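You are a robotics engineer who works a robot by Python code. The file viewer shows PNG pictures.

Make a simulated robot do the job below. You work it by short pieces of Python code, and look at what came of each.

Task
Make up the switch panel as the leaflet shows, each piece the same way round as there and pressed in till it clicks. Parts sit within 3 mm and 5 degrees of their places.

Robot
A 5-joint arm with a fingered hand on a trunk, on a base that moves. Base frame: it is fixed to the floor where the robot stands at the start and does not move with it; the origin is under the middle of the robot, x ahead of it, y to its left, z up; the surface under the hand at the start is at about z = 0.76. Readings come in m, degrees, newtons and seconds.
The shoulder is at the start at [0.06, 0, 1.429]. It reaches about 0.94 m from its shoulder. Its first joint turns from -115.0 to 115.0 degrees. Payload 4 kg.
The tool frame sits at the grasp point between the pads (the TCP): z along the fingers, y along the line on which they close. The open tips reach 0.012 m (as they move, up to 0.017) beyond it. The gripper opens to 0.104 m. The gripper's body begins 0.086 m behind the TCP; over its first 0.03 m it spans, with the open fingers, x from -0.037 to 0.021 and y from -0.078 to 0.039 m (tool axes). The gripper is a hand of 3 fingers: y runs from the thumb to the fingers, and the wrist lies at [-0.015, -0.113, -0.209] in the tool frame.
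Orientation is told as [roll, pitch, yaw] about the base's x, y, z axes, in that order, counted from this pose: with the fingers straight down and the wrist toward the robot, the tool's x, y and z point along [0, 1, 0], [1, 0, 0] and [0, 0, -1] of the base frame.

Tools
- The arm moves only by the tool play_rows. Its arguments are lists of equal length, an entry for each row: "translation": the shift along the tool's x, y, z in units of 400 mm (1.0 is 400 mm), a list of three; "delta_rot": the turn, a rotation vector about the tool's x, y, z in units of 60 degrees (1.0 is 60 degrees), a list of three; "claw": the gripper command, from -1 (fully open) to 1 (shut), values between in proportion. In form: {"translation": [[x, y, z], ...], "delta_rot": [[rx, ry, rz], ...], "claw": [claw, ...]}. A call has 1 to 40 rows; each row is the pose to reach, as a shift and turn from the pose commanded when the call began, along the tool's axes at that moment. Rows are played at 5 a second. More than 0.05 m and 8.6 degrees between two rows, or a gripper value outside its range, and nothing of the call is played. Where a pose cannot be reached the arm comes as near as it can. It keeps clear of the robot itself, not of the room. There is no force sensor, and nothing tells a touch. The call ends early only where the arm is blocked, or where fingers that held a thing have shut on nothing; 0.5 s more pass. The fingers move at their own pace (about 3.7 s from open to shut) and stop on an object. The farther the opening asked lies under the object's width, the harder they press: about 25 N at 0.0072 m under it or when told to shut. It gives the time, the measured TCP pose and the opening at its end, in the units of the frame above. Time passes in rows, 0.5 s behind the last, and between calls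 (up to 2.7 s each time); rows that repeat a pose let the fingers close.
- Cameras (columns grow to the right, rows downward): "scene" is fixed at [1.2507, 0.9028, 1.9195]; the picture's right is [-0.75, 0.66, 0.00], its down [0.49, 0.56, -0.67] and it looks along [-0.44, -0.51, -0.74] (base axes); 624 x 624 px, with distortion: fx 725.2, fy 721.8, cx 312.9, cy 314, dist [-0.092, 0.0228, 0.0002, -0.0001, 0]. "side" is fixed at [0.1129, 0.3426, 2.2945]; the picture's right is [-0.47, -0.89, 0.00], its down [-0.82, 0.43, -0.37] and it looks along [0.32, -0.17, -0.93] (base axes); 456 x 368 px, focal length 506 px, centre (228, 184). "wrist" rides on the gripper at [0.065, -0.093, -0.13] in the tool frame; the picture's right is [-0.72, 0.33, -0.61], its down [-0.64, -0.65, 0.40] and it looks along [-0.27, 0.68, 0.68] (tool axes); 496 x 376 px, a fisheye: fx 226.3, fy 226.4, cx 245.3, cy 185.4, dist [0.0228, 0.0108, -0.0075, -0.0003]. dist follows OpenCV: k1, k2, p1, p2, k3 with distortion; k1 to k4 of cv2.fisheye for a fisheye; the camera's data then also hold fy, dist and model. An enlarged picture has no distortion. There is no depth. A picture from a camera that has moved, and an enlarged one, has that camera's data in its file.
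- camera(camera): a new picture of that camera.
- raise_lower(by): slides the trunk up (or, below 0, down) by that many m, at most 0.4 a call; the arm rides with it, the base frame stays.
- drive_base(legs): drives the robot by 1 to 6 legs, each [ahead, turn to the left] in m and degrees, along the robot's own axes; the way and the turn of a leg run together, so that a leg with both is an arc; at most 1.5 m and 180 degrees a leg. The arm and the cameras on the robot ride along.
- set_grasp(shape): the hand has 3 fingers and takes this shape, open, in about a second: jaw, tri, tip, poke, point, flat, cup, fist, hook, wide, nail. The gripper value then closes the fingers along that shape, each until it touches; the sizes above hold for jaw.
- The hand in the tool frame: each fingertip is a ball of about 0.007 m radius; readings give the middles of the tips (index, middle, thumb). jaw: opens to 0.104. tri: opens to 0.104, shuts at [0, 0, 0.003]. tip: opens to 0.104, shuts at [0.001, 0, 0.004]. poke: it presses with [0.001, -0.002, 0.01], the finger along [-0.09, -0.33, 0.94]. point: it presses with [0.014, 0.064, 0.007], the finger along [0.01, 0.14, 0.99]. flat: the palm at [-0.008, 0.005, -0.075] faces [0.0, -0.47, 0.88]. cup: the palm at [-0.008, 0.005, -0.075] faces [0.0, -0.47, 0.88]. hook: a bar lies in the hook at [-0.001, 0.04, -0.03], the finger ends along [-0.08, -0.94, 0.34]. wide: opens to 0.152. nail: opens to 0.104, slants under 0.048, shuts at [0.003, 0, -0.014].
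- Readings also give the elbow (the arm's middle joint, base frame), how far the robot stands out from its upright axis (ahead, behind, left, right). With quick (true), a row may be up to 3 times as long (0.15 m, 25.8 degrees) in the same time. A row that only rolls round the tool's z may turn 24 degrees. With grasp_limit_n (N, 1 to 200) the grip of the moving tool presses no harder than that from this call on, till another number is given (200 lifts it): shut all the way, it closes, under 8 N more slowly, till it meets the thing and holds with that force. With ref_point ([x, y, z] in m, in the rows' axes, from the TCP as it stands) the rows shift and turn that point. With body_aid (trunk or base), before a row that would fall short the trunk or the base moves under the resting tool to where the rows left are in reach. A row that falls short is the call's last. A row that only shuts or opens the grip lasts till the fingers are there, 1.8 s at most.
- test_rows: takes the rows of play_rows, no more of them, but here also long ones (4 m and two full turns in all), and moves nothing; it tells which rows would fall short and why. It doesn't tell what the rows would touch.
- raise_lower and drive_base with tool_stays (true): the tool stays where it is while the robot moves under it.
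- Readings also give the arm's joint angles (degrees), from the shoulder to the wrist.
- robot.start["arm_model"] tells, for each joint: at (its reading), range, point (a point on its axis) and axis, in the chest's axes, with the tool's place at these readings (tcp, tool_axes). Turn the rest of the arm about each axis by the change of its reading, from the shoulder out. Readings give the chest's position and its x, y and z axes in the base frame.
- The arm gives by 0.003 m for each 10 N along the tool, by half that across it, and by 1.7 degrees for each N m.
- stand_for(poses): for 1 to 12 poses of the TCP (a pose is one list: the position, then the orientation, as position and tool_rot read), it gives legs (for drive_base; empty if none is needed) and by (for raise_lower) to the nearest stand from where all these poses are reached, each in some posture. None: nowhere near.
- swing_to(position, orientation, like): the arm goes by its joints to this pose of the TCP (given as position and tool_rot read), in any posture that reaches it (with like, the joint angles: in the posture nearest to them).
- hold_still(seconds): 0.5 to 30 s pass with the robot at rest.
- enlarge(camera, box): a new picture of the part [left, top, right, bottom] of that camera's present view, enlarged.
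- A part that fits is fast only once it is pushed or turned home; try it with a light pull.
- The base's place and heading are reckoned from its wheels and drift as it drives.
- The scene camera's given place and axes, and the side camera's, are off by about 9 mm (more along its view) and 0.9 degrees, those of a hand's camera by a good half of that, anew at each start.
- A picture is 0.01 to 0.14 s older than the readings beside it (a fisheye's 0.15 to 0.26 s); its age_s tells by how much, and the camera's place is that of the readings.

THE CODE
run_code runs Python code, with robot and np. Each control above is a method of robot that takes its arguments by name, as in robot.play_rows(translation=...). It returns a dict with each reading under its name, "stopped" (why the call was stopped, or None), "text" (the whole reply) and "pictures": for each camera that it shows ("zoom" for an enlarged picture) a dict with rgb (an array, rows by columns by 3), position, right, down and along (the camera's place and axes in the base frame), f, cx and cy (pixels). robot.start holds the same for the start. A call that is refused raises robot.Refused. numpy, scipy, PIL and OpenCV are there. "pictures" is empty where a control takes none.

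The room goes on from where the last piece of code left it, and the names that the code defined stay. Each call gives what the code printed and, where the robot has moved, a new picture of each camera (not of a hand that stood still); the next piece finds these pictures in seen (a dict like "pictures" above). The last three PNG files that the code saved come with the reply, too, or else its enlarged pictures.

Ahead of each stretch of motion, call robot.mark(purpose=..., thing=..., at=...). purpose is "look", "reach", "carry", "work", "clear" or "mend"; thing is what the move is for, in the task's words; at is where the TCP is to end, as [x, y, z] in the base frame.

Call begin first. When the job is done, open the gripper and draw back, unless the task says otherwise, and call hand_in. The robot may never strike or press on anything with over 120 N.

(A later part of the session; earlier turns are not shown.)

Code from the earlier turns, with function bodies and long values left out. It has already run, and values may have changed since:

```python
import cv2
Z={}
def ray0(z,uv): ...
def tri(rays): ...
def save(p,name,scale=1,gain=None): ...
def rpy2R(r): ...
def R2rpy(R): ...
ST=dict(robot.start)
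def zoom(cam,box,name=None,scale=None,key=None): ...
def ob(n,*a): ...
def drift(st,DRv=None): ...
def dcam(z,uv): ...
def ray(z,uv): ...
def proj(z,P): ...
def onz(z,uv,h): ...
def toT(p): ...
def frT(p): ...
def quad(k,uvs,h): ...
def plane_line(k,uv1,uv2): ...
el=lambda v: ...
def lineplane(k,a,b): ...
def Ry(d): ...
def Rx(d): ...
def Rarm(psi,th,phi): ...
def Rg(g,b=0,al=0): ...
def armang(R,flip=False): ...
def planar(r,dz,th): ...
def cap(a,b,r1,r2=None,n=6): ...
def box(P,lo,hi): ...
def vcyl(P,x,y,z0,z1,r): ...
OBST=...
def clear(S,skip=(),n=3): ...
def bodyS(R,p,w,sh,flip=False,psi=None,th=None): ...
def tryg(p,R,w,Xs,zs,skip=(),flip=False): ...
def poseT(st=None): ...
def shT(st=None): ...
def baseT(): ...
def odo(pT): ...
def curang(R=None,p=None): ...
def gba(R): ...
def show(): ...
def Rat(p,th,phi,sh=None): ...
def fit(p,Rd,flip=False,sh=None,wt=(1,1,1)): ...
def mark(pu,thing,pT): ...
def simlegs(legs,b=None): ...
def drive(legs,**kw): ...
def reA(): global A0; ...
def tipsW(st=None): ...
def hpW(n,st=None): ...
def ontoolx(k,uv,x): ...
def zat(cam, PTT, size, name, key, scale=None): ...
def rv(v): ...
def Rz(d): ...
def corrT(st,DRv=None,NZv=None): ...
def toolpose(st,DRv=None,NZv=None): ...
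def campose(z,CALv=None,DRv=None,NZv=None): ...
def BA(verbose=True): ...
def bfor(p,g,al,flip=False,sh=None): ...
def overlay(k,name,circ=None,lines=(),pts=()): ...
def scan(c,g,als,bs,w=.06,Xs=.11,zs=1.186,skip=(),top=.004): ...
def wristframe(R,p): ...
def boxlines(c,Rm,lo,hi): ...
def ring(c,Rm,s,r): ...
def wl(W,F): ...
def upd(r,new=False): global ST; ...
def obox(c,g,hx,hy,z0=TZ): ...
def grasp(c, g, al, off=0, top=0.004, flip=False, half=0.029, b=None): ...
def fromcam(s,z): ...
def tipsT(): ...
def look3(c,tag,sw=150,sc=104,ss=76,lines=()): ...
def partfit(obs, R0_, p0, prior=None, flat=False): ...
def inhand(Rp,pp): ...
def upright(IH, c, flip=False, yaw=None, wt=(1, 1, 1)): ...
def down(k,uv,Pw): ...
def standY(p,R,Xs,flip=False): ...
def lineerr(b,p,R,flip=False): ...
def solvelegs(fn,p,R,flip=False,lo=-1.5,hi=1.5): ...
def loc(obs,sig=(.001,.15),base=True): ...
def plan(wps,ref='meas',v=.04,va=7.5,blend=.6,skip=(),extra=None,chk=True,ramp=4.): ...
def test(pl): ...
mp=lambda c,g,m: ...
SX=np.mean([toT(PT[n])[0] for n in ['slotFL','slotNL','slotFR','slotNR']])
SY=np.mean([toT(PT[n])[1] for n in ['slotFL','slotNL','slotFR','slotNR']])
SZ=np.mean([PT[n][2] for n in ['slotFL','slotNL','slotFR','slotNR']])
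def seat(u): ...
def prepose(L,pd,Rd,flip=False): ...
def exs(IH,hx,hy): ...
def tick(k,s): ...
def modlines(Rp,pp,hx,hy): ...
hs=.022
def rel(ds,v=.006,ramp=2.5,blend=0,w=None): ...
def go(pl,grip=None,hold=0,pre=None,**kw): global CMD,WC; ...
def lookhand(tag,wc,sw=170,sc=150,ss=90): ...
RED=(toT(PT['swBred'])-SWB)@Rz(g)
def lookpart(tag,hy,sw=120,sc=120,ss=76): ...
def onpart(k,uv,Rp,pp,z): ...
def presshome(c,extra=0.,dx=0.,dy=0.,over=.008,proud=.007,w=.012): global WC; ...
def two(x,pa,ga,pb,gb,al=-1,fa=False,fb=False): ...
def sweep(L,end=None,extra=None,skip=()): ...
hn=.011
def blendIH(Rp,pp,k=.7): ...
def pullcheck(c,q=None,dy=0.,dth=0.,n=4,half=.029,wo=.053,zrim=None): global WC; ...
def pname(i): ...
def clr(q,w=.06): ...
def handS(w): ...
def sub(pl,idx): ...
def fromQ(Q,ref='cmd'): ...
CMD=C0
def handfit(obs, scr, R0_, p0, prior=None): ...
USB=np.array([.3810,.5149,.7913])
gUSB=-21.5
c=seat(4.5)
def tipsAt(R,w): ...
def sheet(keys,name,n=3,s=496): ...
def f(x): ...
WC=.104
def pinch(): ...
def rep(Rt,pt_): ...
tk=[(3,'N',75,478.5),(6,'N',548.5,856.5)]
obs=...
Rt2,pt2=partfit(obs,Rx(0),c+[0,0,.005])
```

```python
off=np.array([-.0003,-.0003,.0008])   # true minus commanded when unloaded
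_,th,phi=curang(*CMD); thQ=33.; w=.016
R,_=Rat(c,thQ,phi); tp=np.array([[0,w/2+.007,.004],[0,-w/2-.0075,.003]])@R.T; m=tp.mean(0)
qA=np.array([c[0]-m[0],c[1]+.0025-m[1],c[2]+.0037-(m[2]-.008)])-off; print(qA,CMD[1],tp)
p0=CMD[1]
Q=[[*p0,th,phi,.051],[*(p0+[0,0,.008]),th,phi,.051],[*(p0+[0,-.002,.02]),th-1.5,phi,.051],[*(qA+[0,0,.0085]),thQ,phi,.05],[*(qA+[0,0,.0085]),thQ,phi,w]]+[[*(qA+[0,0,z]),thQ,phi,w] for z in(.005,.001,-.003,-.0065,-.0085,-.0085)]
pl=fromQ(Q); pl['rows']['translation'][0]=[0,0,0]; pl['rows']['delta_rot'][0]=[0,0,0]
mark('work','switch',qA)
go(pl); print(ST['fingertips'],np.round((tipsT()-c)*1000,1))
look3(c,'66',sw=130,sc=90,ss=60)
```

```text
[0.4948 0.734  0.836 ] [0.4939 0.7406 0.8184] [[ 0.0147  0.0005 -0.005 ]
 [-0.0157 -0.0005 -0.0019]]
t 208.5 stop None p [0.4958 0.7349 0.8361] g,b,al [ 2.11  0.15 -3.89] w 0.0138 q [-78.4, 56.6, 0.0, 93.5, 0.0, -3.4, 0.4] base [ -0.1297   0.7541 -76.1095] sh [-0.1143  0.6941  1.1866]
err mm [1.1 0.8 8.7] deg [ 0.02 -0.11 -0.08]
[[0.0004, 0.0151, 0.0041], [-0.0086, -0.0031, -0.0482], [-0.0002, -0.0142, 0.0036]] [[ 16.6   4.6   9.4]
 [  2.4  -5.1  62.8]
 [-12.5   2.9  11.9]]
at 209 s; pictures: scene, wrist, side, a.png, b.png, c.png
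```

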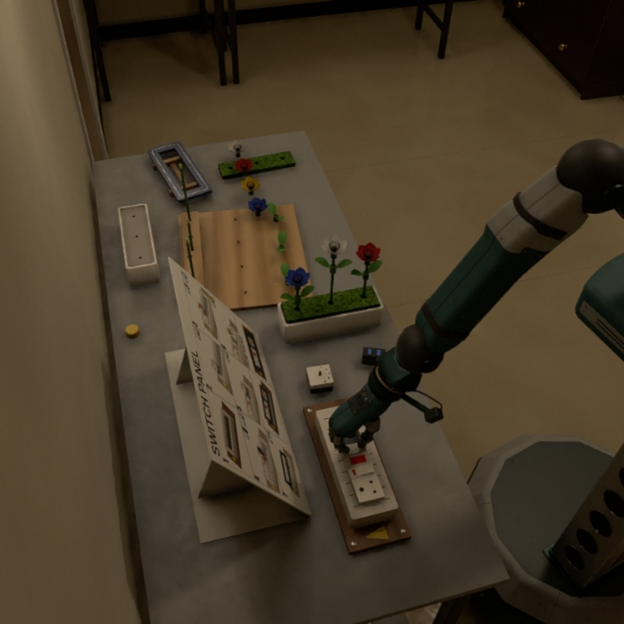

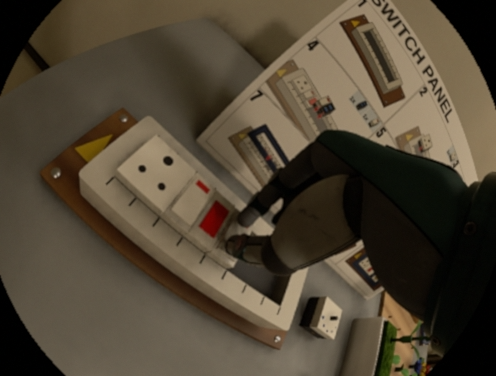

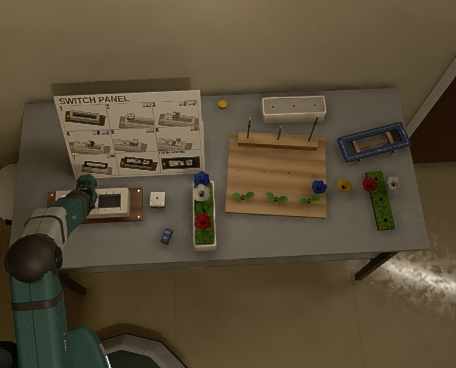

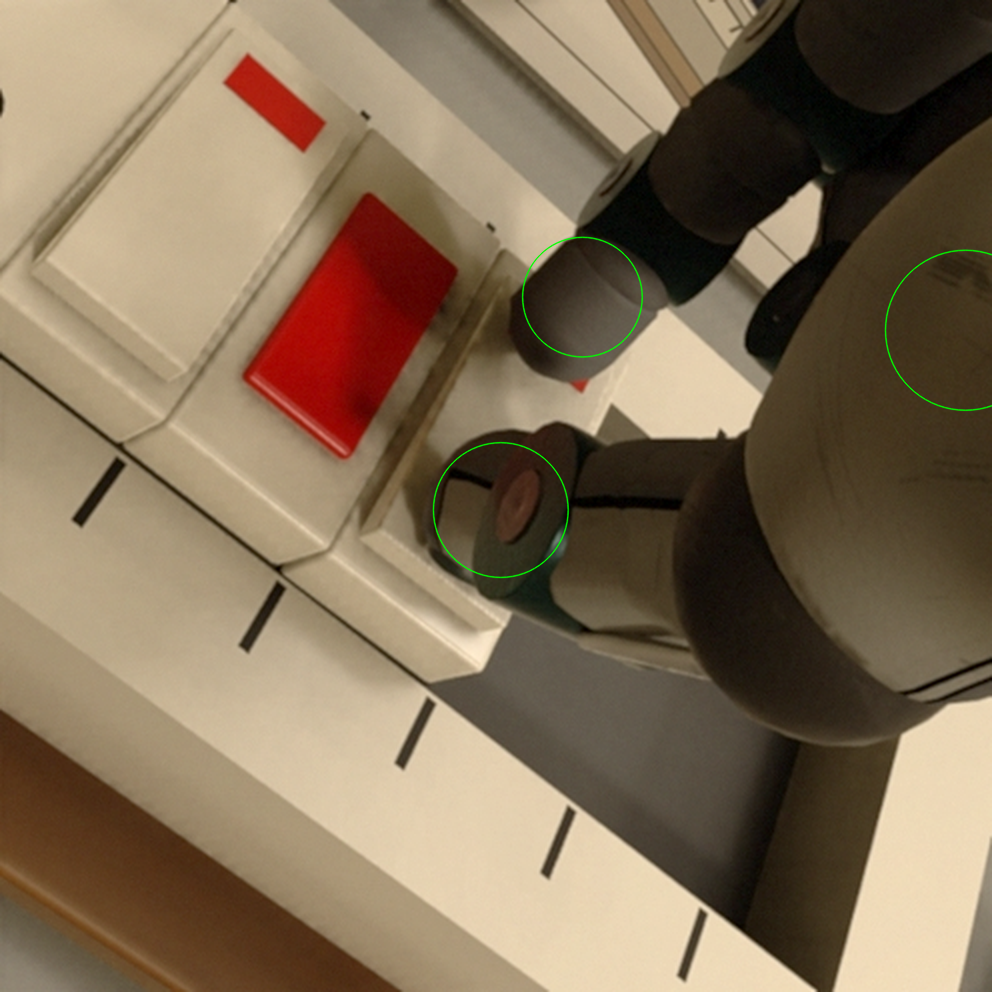

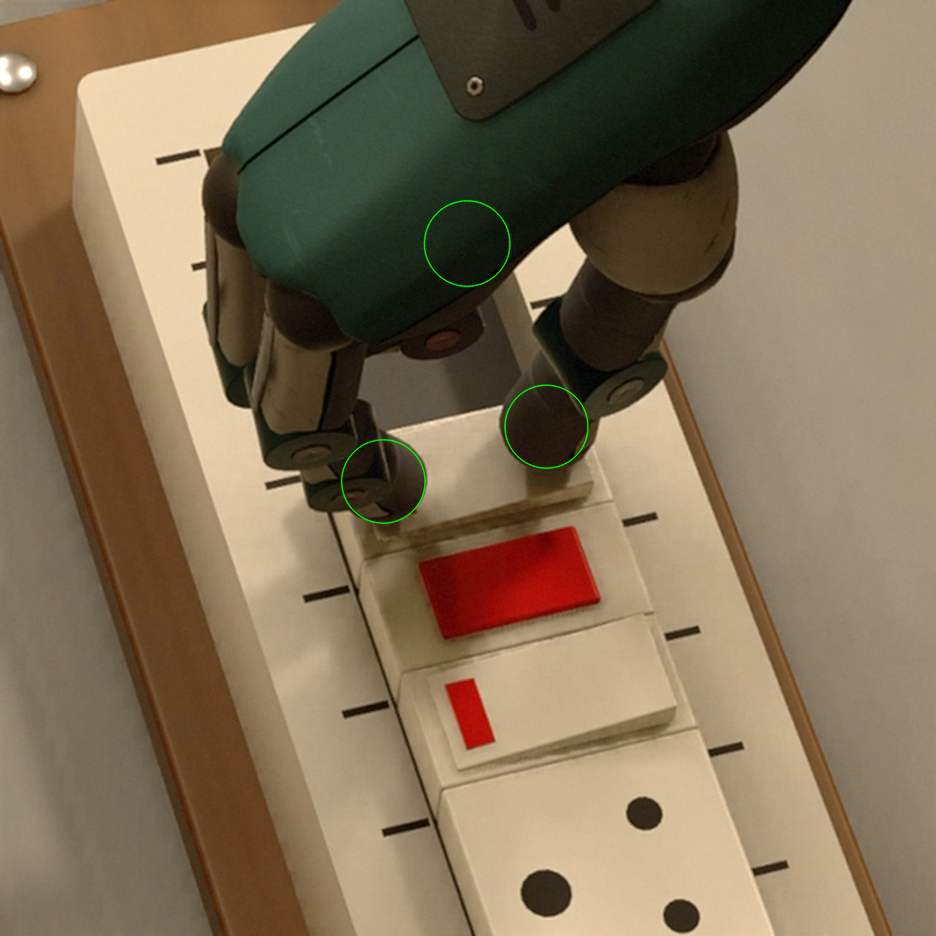

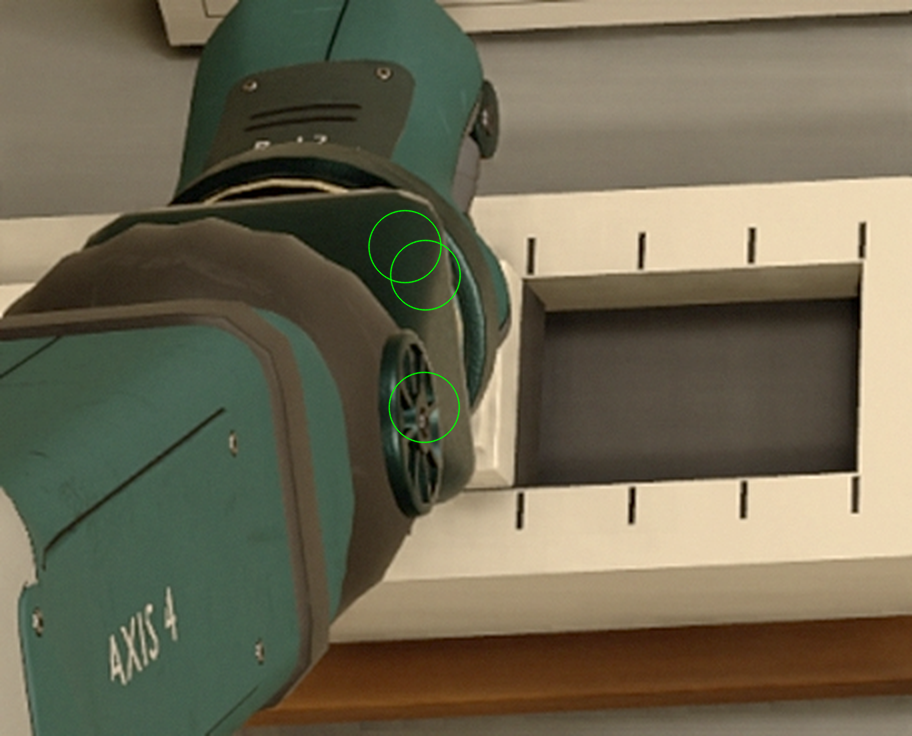

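```python
def safego(pl,**kw):
    global CMD
    try: return go(pl,**kw)
    except RuntimeError as e:
        print('STOP',str(e)[:300]); raise
def pullpinch(c,q,thQ,off,dy=.001,n=4,wo=.052):
    global WC
    _,th,phi=curang(*CMD); g_=c+[0.0005,dy,-.0034+.0035]-off
    go(fromQ([[*(q+[0,0,.001]),thQ,phi,WC+.006],[*(q+[0,0,.005]),thQ+1,phi,WC+.012],[*(q+[0,0,.005]),thQ+1,phi,wo],[*(g_+[0,0,.008]),36,phi,wo],[*(g_+[0,0,.002]),37,phi,wo],[*g_,37,phi,wo]]),grip=wo-.017,grasp_limit_n=n); print(np.round((tipsT()-c)*1000,1))
    go(rel([[0,0,.003]],v=.002,ramp=1),hold=1); print(np.round((tipsT()-c)*1000,1))
mark('work','switch',c+[0,0,.003])
pullpinch(c,qA,thQ,off)
look3(c,'67',sw=130,sc=90,ss=0)
```

```text
t 211.7 stop None p [0.4939 0.7323 0.822 ] g,b,al [ 2.26 -0.07 -0.09] w 0.0428 q [-78.2, 58.1, 0.0, 95.9, 0.0, -11.1, -0.1] base [ -0.1297   0.7541 -76.1095] sh [-0.1142  0.6943  1.186 ]
err mm [-0.9 -0.2  1.1] deg [-0.18  0.08  0.22]
[[ 26.6   2.1  -4.1]
 [ -2.2  -7.9  53.8]
 [-30.3   0.2  -2.3]]
t 212.9 stop None p [0.495  0.7316 0.823 ] g,b,al [ 2.24 -0.03 -0.25] w 0.0427 q [-78.2, 57.9, 0.0, 96.1, 0.0, -10.9, -0.1] base [ -0.1297   0.7541 -76.1095] sh [-0.1136  0.6943  1.186 ]
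err mm [ 0.3 -1.  -0.8] deg [-0.14  0.24  0.2 ]
[[ 27.7   1.4  -3. ]
 [ -0.9  -7.5  57.1]
 [-29.1  -0.5  -1.1]]
at 213 s; pictures: scene, wrist, side, a.png, b.png
```

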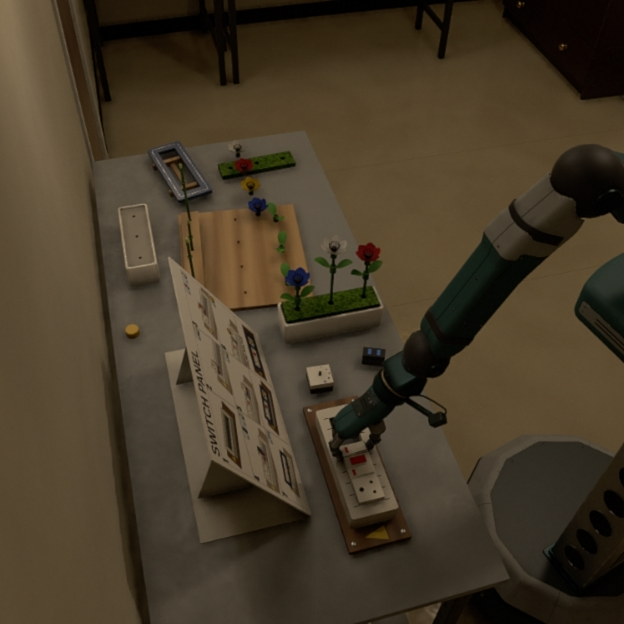

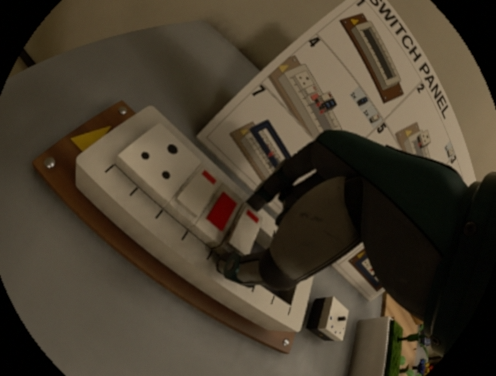

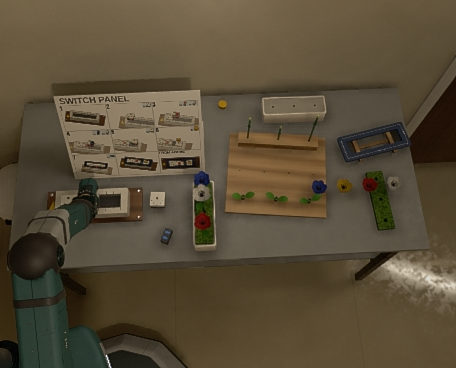

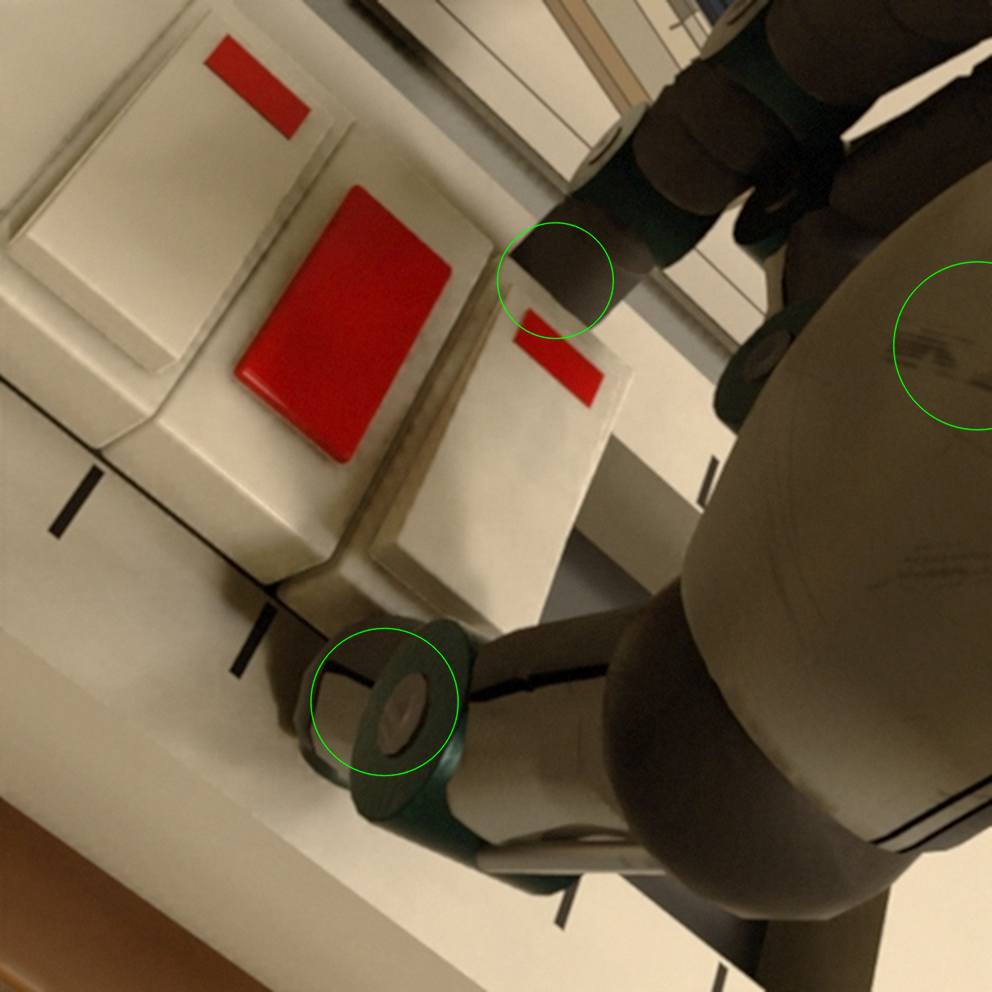

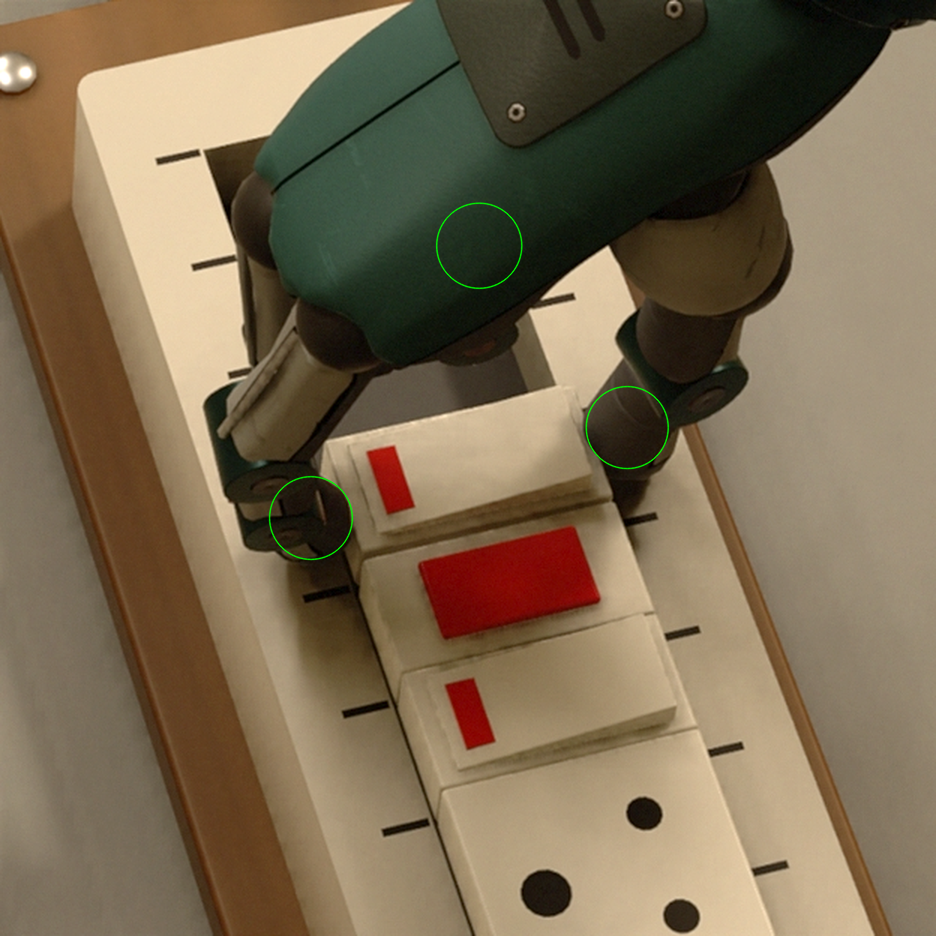

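```python
loc([('w67',(76.5,502),tick(3,'N')),('w67',(253.5,641),tick(4,'N')),('c67',(516,112),'sc1'),('c67',(674,8),'sc2')],base=False)
def blob(k,uv,r=70,f=lambda a:(a[...,0]>1.9*a[...,1])&(a[...,0]>40)):
    a=np.array(save(Z[k],None,Z[k]['scale'])).astype(float); m=f(a).astype(np.uint8); n,lab,st,ce=cv2.connectedComponentsWithStats(m); return ce[lab[int(uv[1]),int(uv[0])]]
for u,a,b in((2.5,(257,87),(470,713)),(4.5,(559,358),(390,480)),(3.5,(345,325),(510,582))):
    a,b=blob('w67',a),blob('c67',b); t=tri([ray('w67',a),ray('c67',b)]); print(u,a,b,np.round((toT(t[0])-seat(u))*1000,2),t[1])
zat('wrist',c+[-.022,.011,-.006],50,'a.png','w67b'); zat('scene',c+[0,.011,-.003],50,'b.png','c67b')
```

```text
res [0.1 0.1 0.  0.1] drift [-0.0091  0.0011 -0.2361] nz [-0.0002  0.0004 -0.0003  0.0192 -0.001   0.0007] moved [ 0.0001  0.001  -0.0004]
t 212.9 stop None p [0.4952 0.7326 0.8226] g,b,al [ 2.22  0.03 -0.13] w 0.0427 q [-78.2, 57.9, 0.0, 96.1, 0.0, -10.9, -0.1] base [ -0.1297   0.7541 -76.1095] sh [-0.1136  0.6943  1.186 ]
2.5 [257.3905  86.3366] [469.7283 712.9255] [14.08  0.95  2.03] [np.float64(0.00010973428716585963), np.float64(6.36556440236083e-05)]
4.5 [558.1206 357.0346] [390.0631 479.3037] [13.88  0.77  2.49] [np.float64(0.00012286035874588204), np.float64(8.239763736386854e-05)]
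3.5 [344.5446 324.7214] [508.3747 582.4424] [-0.08  0.89 -0.16] [np.float64(0.00016449812632655548), np.float64(0.0001375024293712959)]
at 213 s; pictures: a.png, b.png
```

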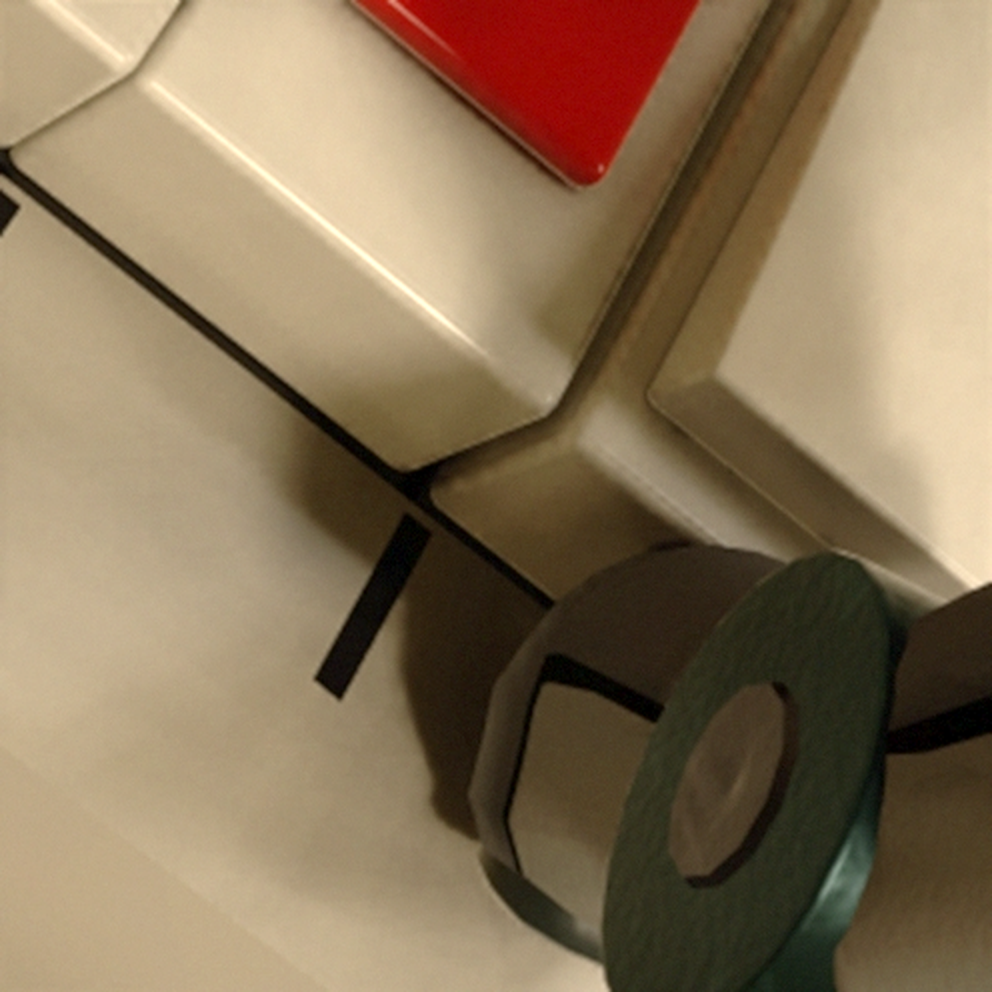

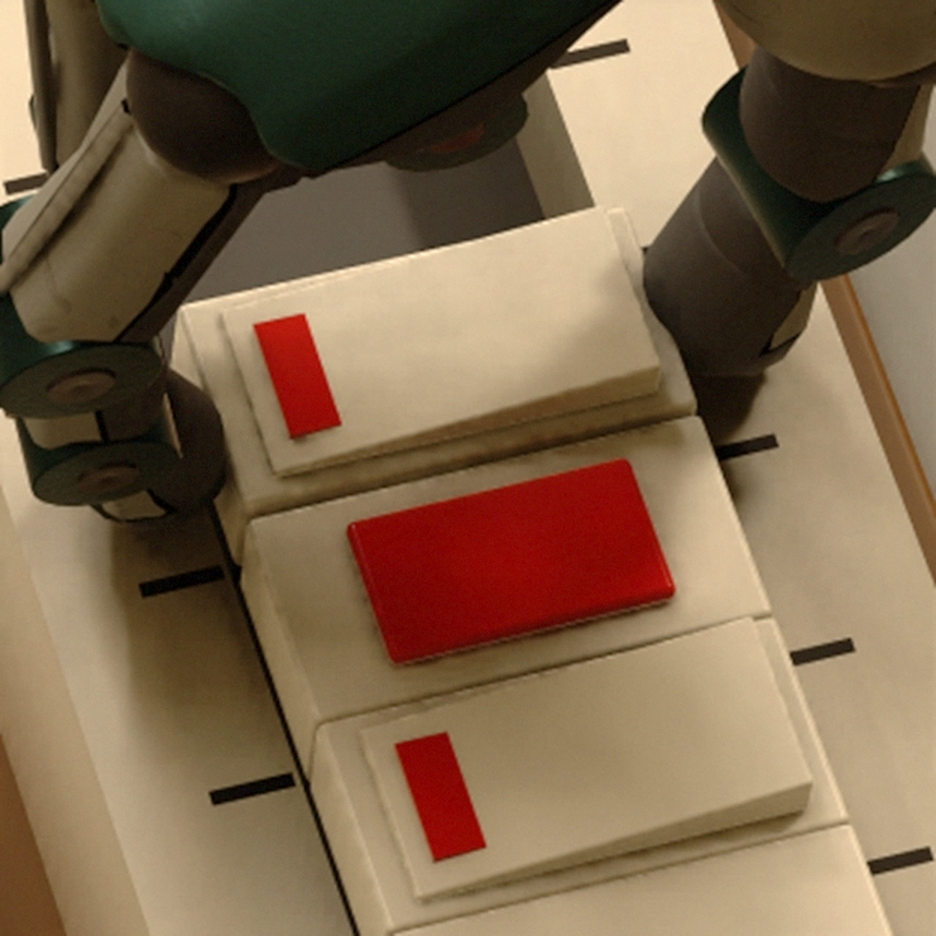

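```python
mark('clear','switch',c+[0,-.02,.04])
WC=.054; _,th,phi=curang(*CMD)
go(plan([[*(CMD[1]+[0,0,.018]),th,phi,.058],[*(CMD[1]+[-.008,-.02,.045]),th,phi,.075]],ref='cmd',v=.02,ramp=2,blend=.3,chk=False),pre=.054)
r=upd(robot.set_grasp(shape='jaw')); WC=.104; print(r['fingertips'])
OBST.pop('new'); OBST['socket']=lambda P:box(P,[SX-hs,SY+.09-5*.0225,SZ],[SX+hs,SY+.09,SZ+.017])
zat('wrist',c+[-.01,.011,-.006],70,'a.png','w68'); zat('scene',c+[0,.011,-.003],50,'b.png','c68'); zat('side',[.44,.53,.785],96,'c.png','s68')
```

```text
t 215.3 stop None p [0.4873 0.7134 0.8686] g,b,al [0.28 0.09 0.08] w 0.0724 q [-76.4, 50.5, 0.0, 101.2, 0.0, -8.8, 0.1] base [ -0.1297   0.7541 -76.1095] sh [-0.1139  0.6942  1.186 ]
err mm [ 0.5  0.8 -0.3] deg [-0.01 -0.08  0.12]
t 216.2 stop None p [0.4873 0.7131 0.8685] g,b,al [0.28 0.03 0.05] w 0.1017 q [-76.4, 50.5, 0.0, 101.1, 0.0, -8.7, 0.1] base [ -0.1297   0.7541 -76.1095] sh [-0.1138  0.6944  1.186 ]
[[0.006, 0.0568, 0.0034], [-0.0114, 0.0547, 0.0038], [0.0002, -0.0586, 0.0015]]
at 216 s; pictures: scene, wrist, side, a.png, b.png, c.png
```

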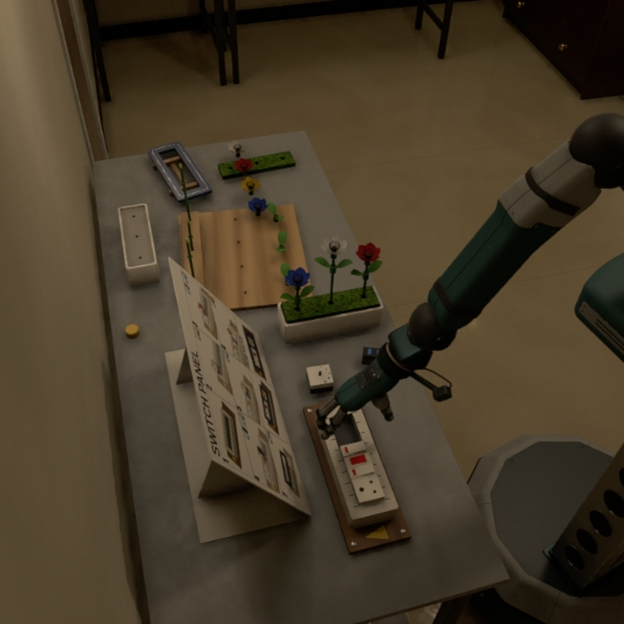

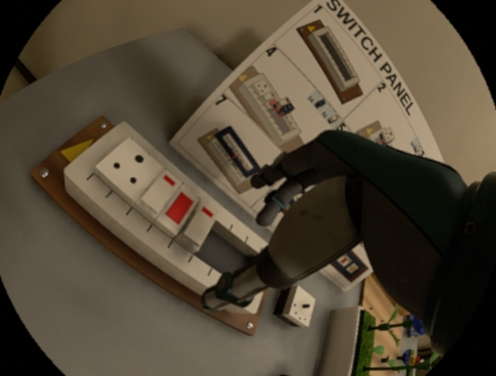

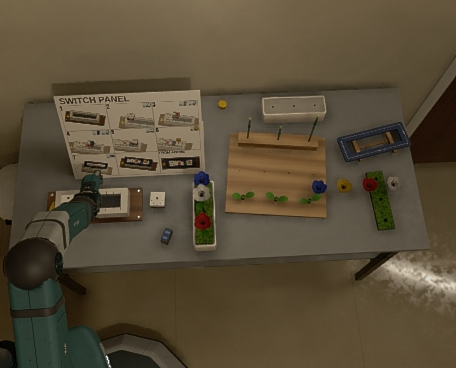

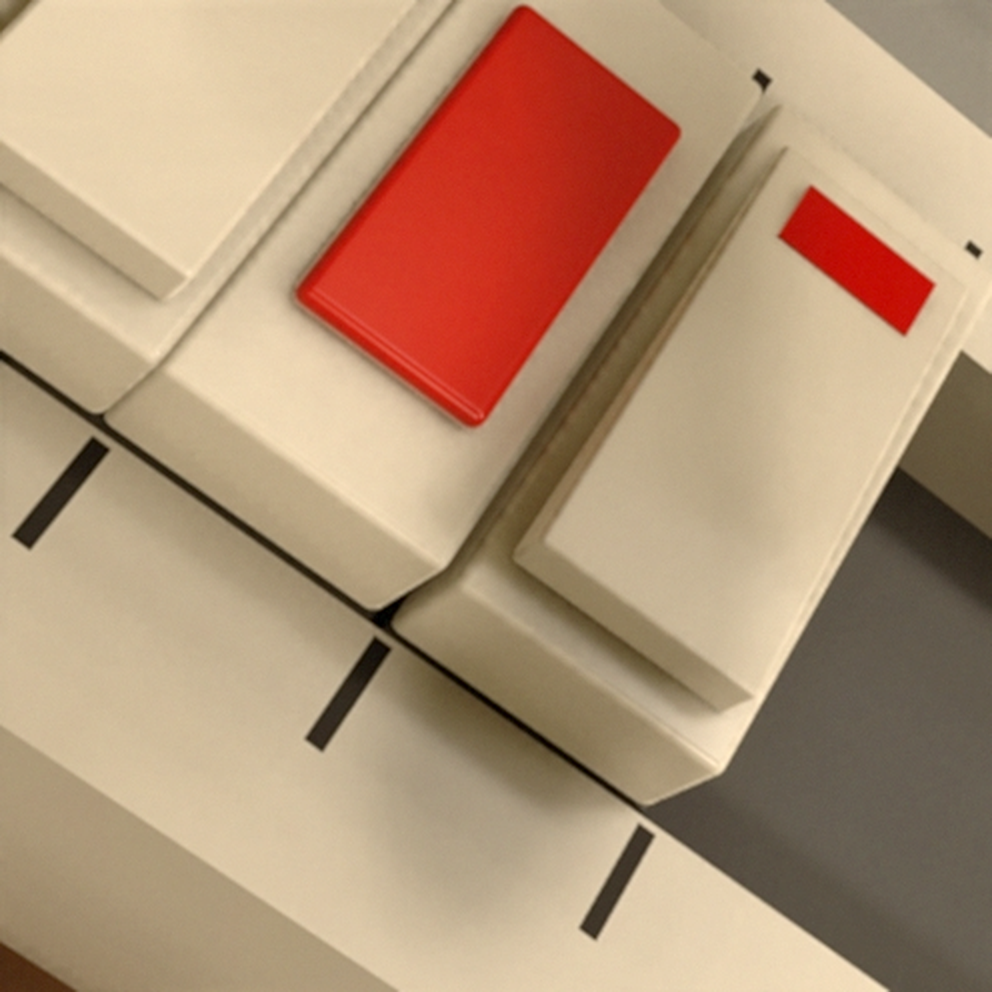

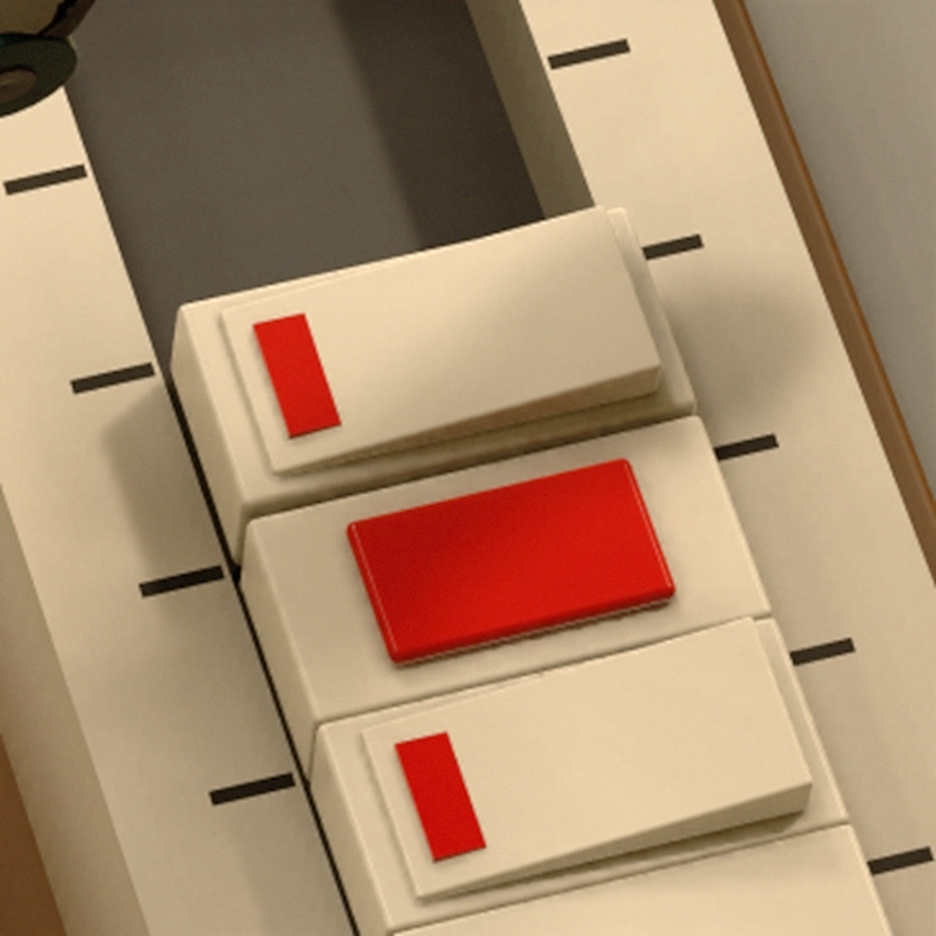

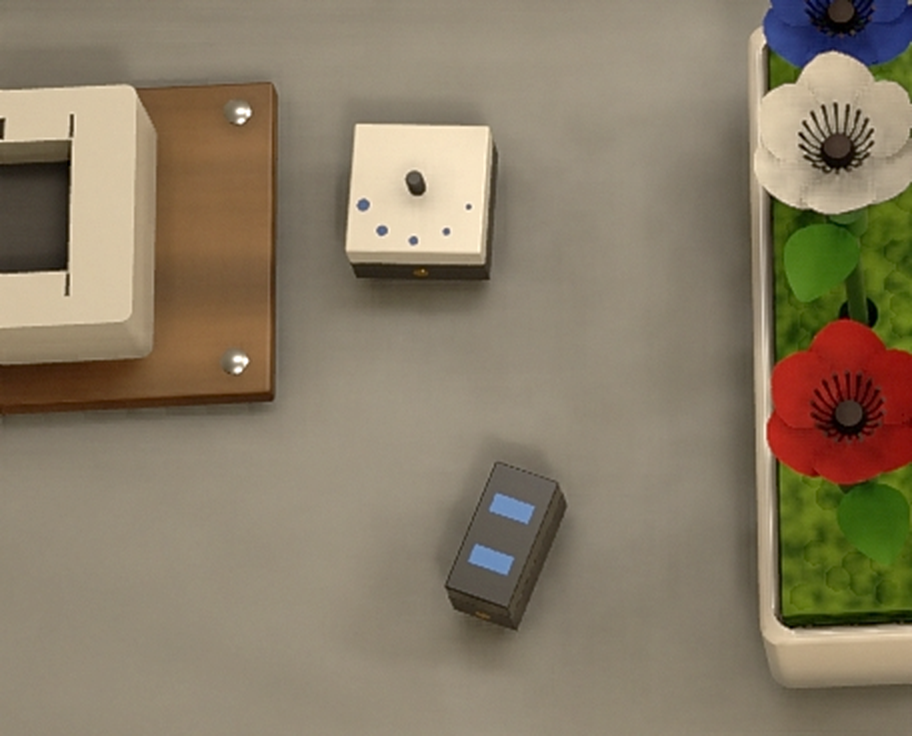

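```python
loc([('w68',(61,493),tick(3,'N')),('w68',(349,694),tick(4,'N')),('w68',(617,882),tick(5,'N'))],base=False)
def onx(k,uv,X):
    o,d=ray(k,uv); o=toT(o); d=toT(d); return o+d*(X-o[0])/d[0]
for n,uv in [('lamp lowL',(105,417)),('lamp lowR',(371,611)),('lamp topR',(443,567)),('A lowL',(392,624)),('A topL',(457,580)),('A lowR',(646,806)),('A topR',(722,772))]: print(n,np.round((onx('w68',uv,SX-.0222)-c)*1000,1))
a=blob('c68',(297,375)); b=blob('c68',(440,795)); print(toT(onz('c68',a,c[2]+.002))-seat(4.5),toT(onz('c68',b,c[2]+.002))-seat(2.5))
pg,th,phi=grasp(USB,gUSB,0,top=.0038); print(pg)
pl=plan([[*(pg+[.015,.03,.06]),th,phi,.062],[*(pg+[0,0,.018]),th,phi,.055]],v=.035); print(test(pl))
```

```text
res [0.1 0.  0.1] drift [-0.0091  0.0011 -0.2361] nz [-0.0003  0.0003 -0.0001  0.0047  0.0069  0.0012] moved [-0.     -0.0002  0.0002]
t 216.2 stop None p [0.4873 0.7129 0.8688] g,b,al [0.28 0.01 0.05] w 0.1017 q [-76.4, 50.5, 0.0, 101.1, 0.0, -8.7, 0.1] base [ -0.1297   0.7541 -76.1095] sh [-0.1138  0.6944  1.186 ]
lamp lowL [-22.2  34.6 -11.1]
lamp lowR [-22.2  13.1 -11.7]
lamp topR [-22.2  13.2   0.2]
A lowL [-22.2  11.5 -11.4]
A topL [-22.2  11.9  -0.1]
A lowR [-22.2 -10.2 -11.6]
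A topR [-22.2 -10.   -0.1]
[0.0137 0.0004 0.002 ] [0.014  0.0009 0.002 ]
b 0.1 th 37.0 phi 0.2 [-0.0011  0.0004 -0.0009] tips [[29.9, 8.7, -4.3], [29.9, -8.7, -3.8], [-29.8, 2.2, -3.8]]
[0.3826 0.5167 0.7915]
10 rows; clearance [((11, 9), 'usb'), ((39, 0), 'socket'), ((40, 9), 'flW'), ((40, 9), 'table')]
True
at 216 s; pictures: scene, wrist, side
```

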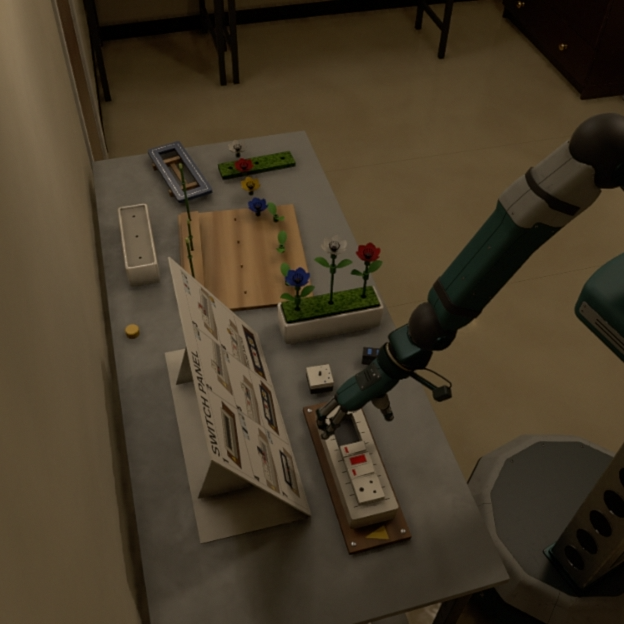

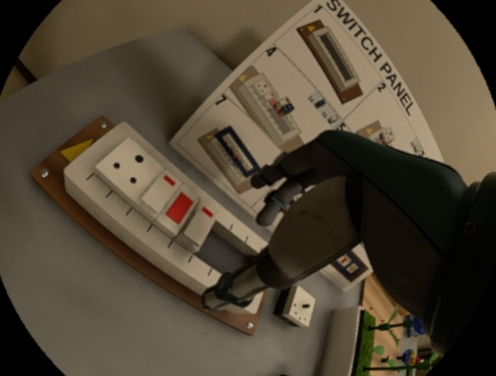

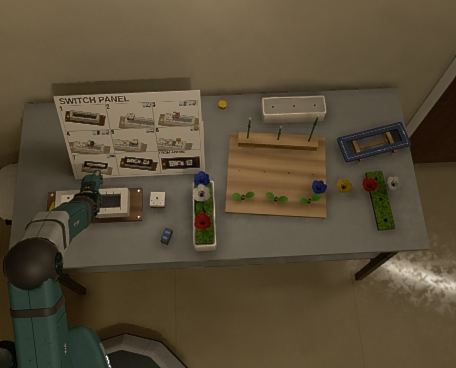

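```python
mark('reach','USB module',pg)
go(pl,hold=1); print(ST['fingertips'])
look3(USB+[0,0,.012],'69',sw=130,sc=120,ss=76)
```

```text
t 218.8 stop None p [0.3815 0.5161 0.8086] g,b,al [-21.61   0.19  -0.16] w 0.0547 q [-54.6, 54.0, 0.0, 112.8, 0.0, -23.7, 0.3] base [ -0.1297   0.7541 -76.1095] sh [-0.1139  0.6943  1.186 ]
err mm [-1.1 -0.6 -0.9] deg [ 0.13  0.12 -0.11]
[[0.0062, 0.0349, 0.0042], [-0.0111, 0.0354, 0.0035], [-0.0001, -0.0351, 0.0028]]
at 219 s; pictures: scene, wrist, side, a.png, b.png, c.png
```

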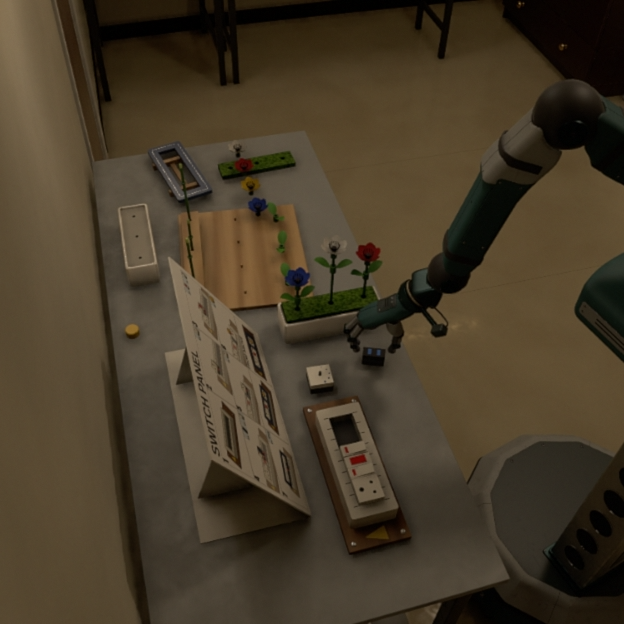

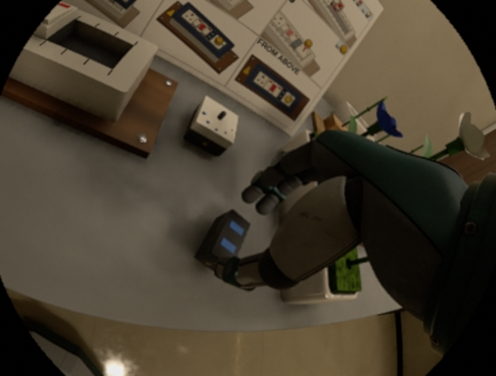

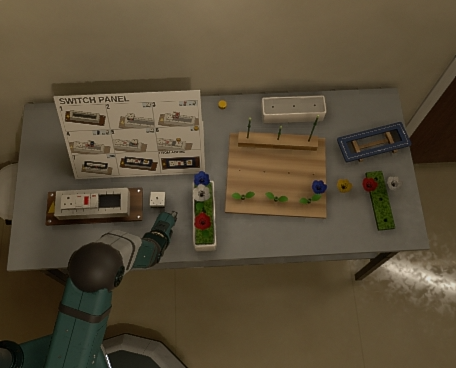

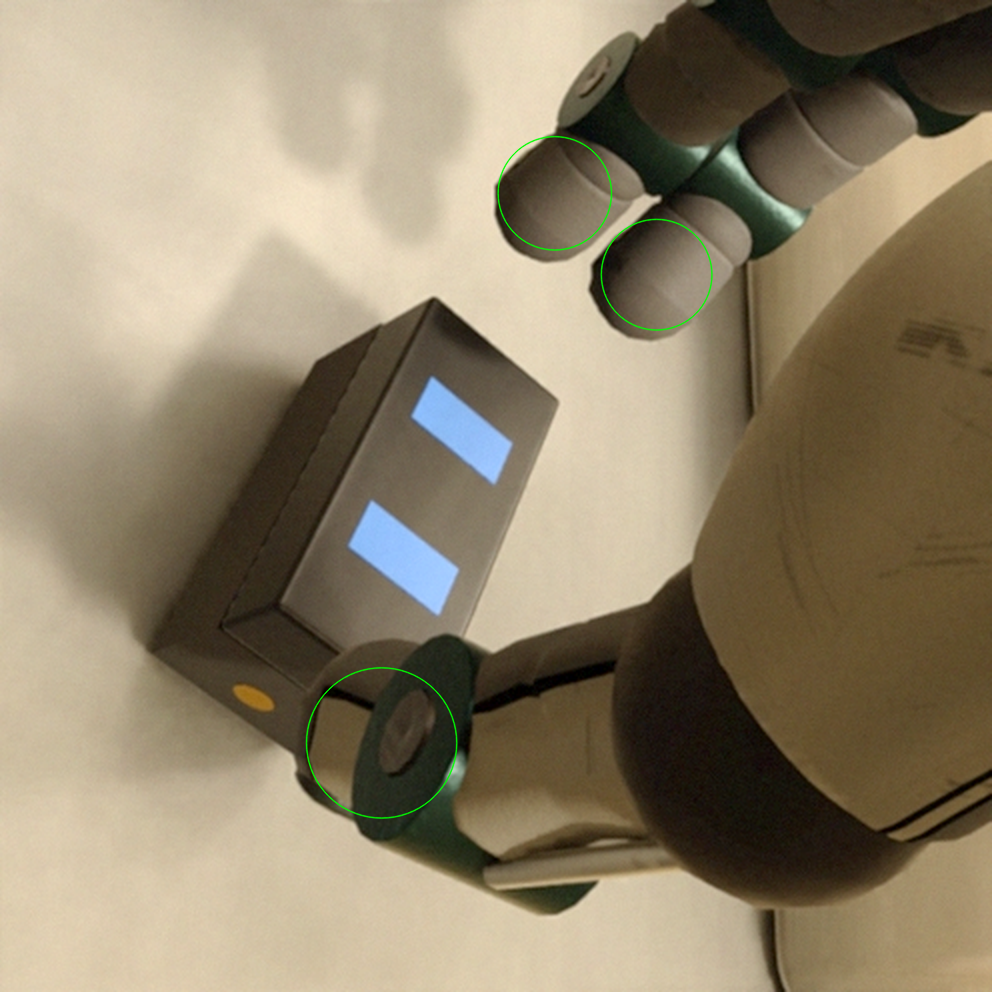

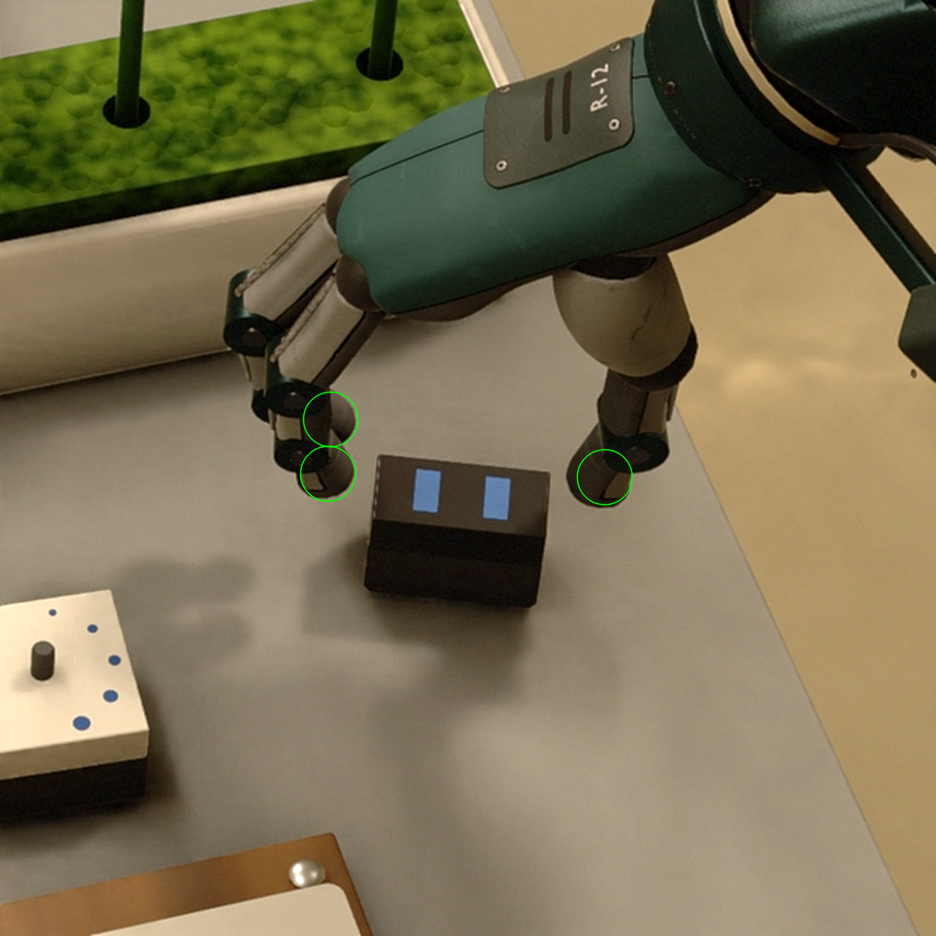

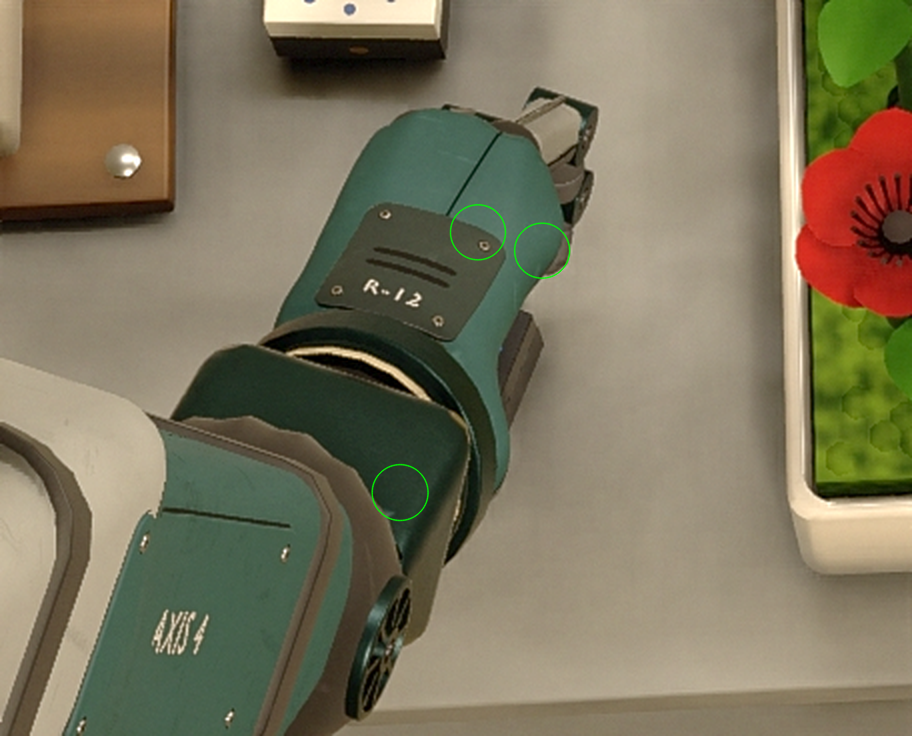

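```python
blue=lambda a:(a[...,2]>1.25*a[...,0])&(a[...,2]>40)
u1,u2=blob('w69',(463,430),f=blue),blob('w69',(404,557),f=blue); print(u1,u2)
loc([('w69',u1,[.3894,.5114,.7915]),('w69',u2,[.3727,.5183,.7915]),('c69',(501,164),'sc1'),('c69',(614,124),'sc2'),('c69',(616,47),'sc4'),('s69',(385,214),'sc1'),('s69',(484,245),'sc3'),('s69',(438,320),'sc4'),('s69',(336,289),'sc2')],base=False)
d=pg-poseT()[1]; print(d)
go(rel([[d[0],d[1],d[2]*.4,.054],[*d,.052]],v=.008,blend=.3),grip=.03,grasp_limit_n=22)
print(ST['fingertips']); print('tips',np.round((tipsT()-USB)@Rz(gUSB)*1000,1))
look3(USB,'70',sw=130,sc=120,ss=76)
```

```text
[460.6262 429.1528] [402.4892 557.0966]
res [0.2 0.3 0.3 0.1 0.2 0.1 0.1 0.4 0.4] drift [-0.0091  0.0011 -0.2361] nz [ 0.0006 -0.0007  0.0003  0.1869  0.0792 -0.0033] moved [ 0.0012 -0.0006  0.0004]
t 218.8 stop None p [0.3827 0.5155 0.809 ] g,b,al [-21.62   0.26  -0.34] w 0.0547 q [-54.6, 54.0, 0.0, 112.8, 0.0, -23.7, 0.3] base [ -0.1297   0.7541 -76.1095] sh [-0.1139  0.6943  1.186 ]
[-0.0001  0.0012 -0.0175]
t 221.0 stop None p [0.3825 0.5177 0.7918] g,b,al [-21.6    0.33  -0.3 ] w 0.0379 q [-54.8, 56.6, 0.0, 111.8, 0.0, -25.3, 0.4] base [ -0.1297   0.7541 -76.1095] sh [-0.1139  0.6942  1.186 ]
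err mm [ 0.  -0.1 -0.2] deg [ 0.31  0.2  -0.21]
[[0.0049, 0.0261, 0.0041], [-0.0113, 0.027, 0.0025], [0.0004, -0.0273, 0.0027]]
tips [[ 26.5   8.   -3.7]
 [ 27.3  -8.2  -2.2]
 [-26.9   3.6  -2. ]]
at 221 s; pictures: scene, wrist, side, a.png, b.png, c.png
```

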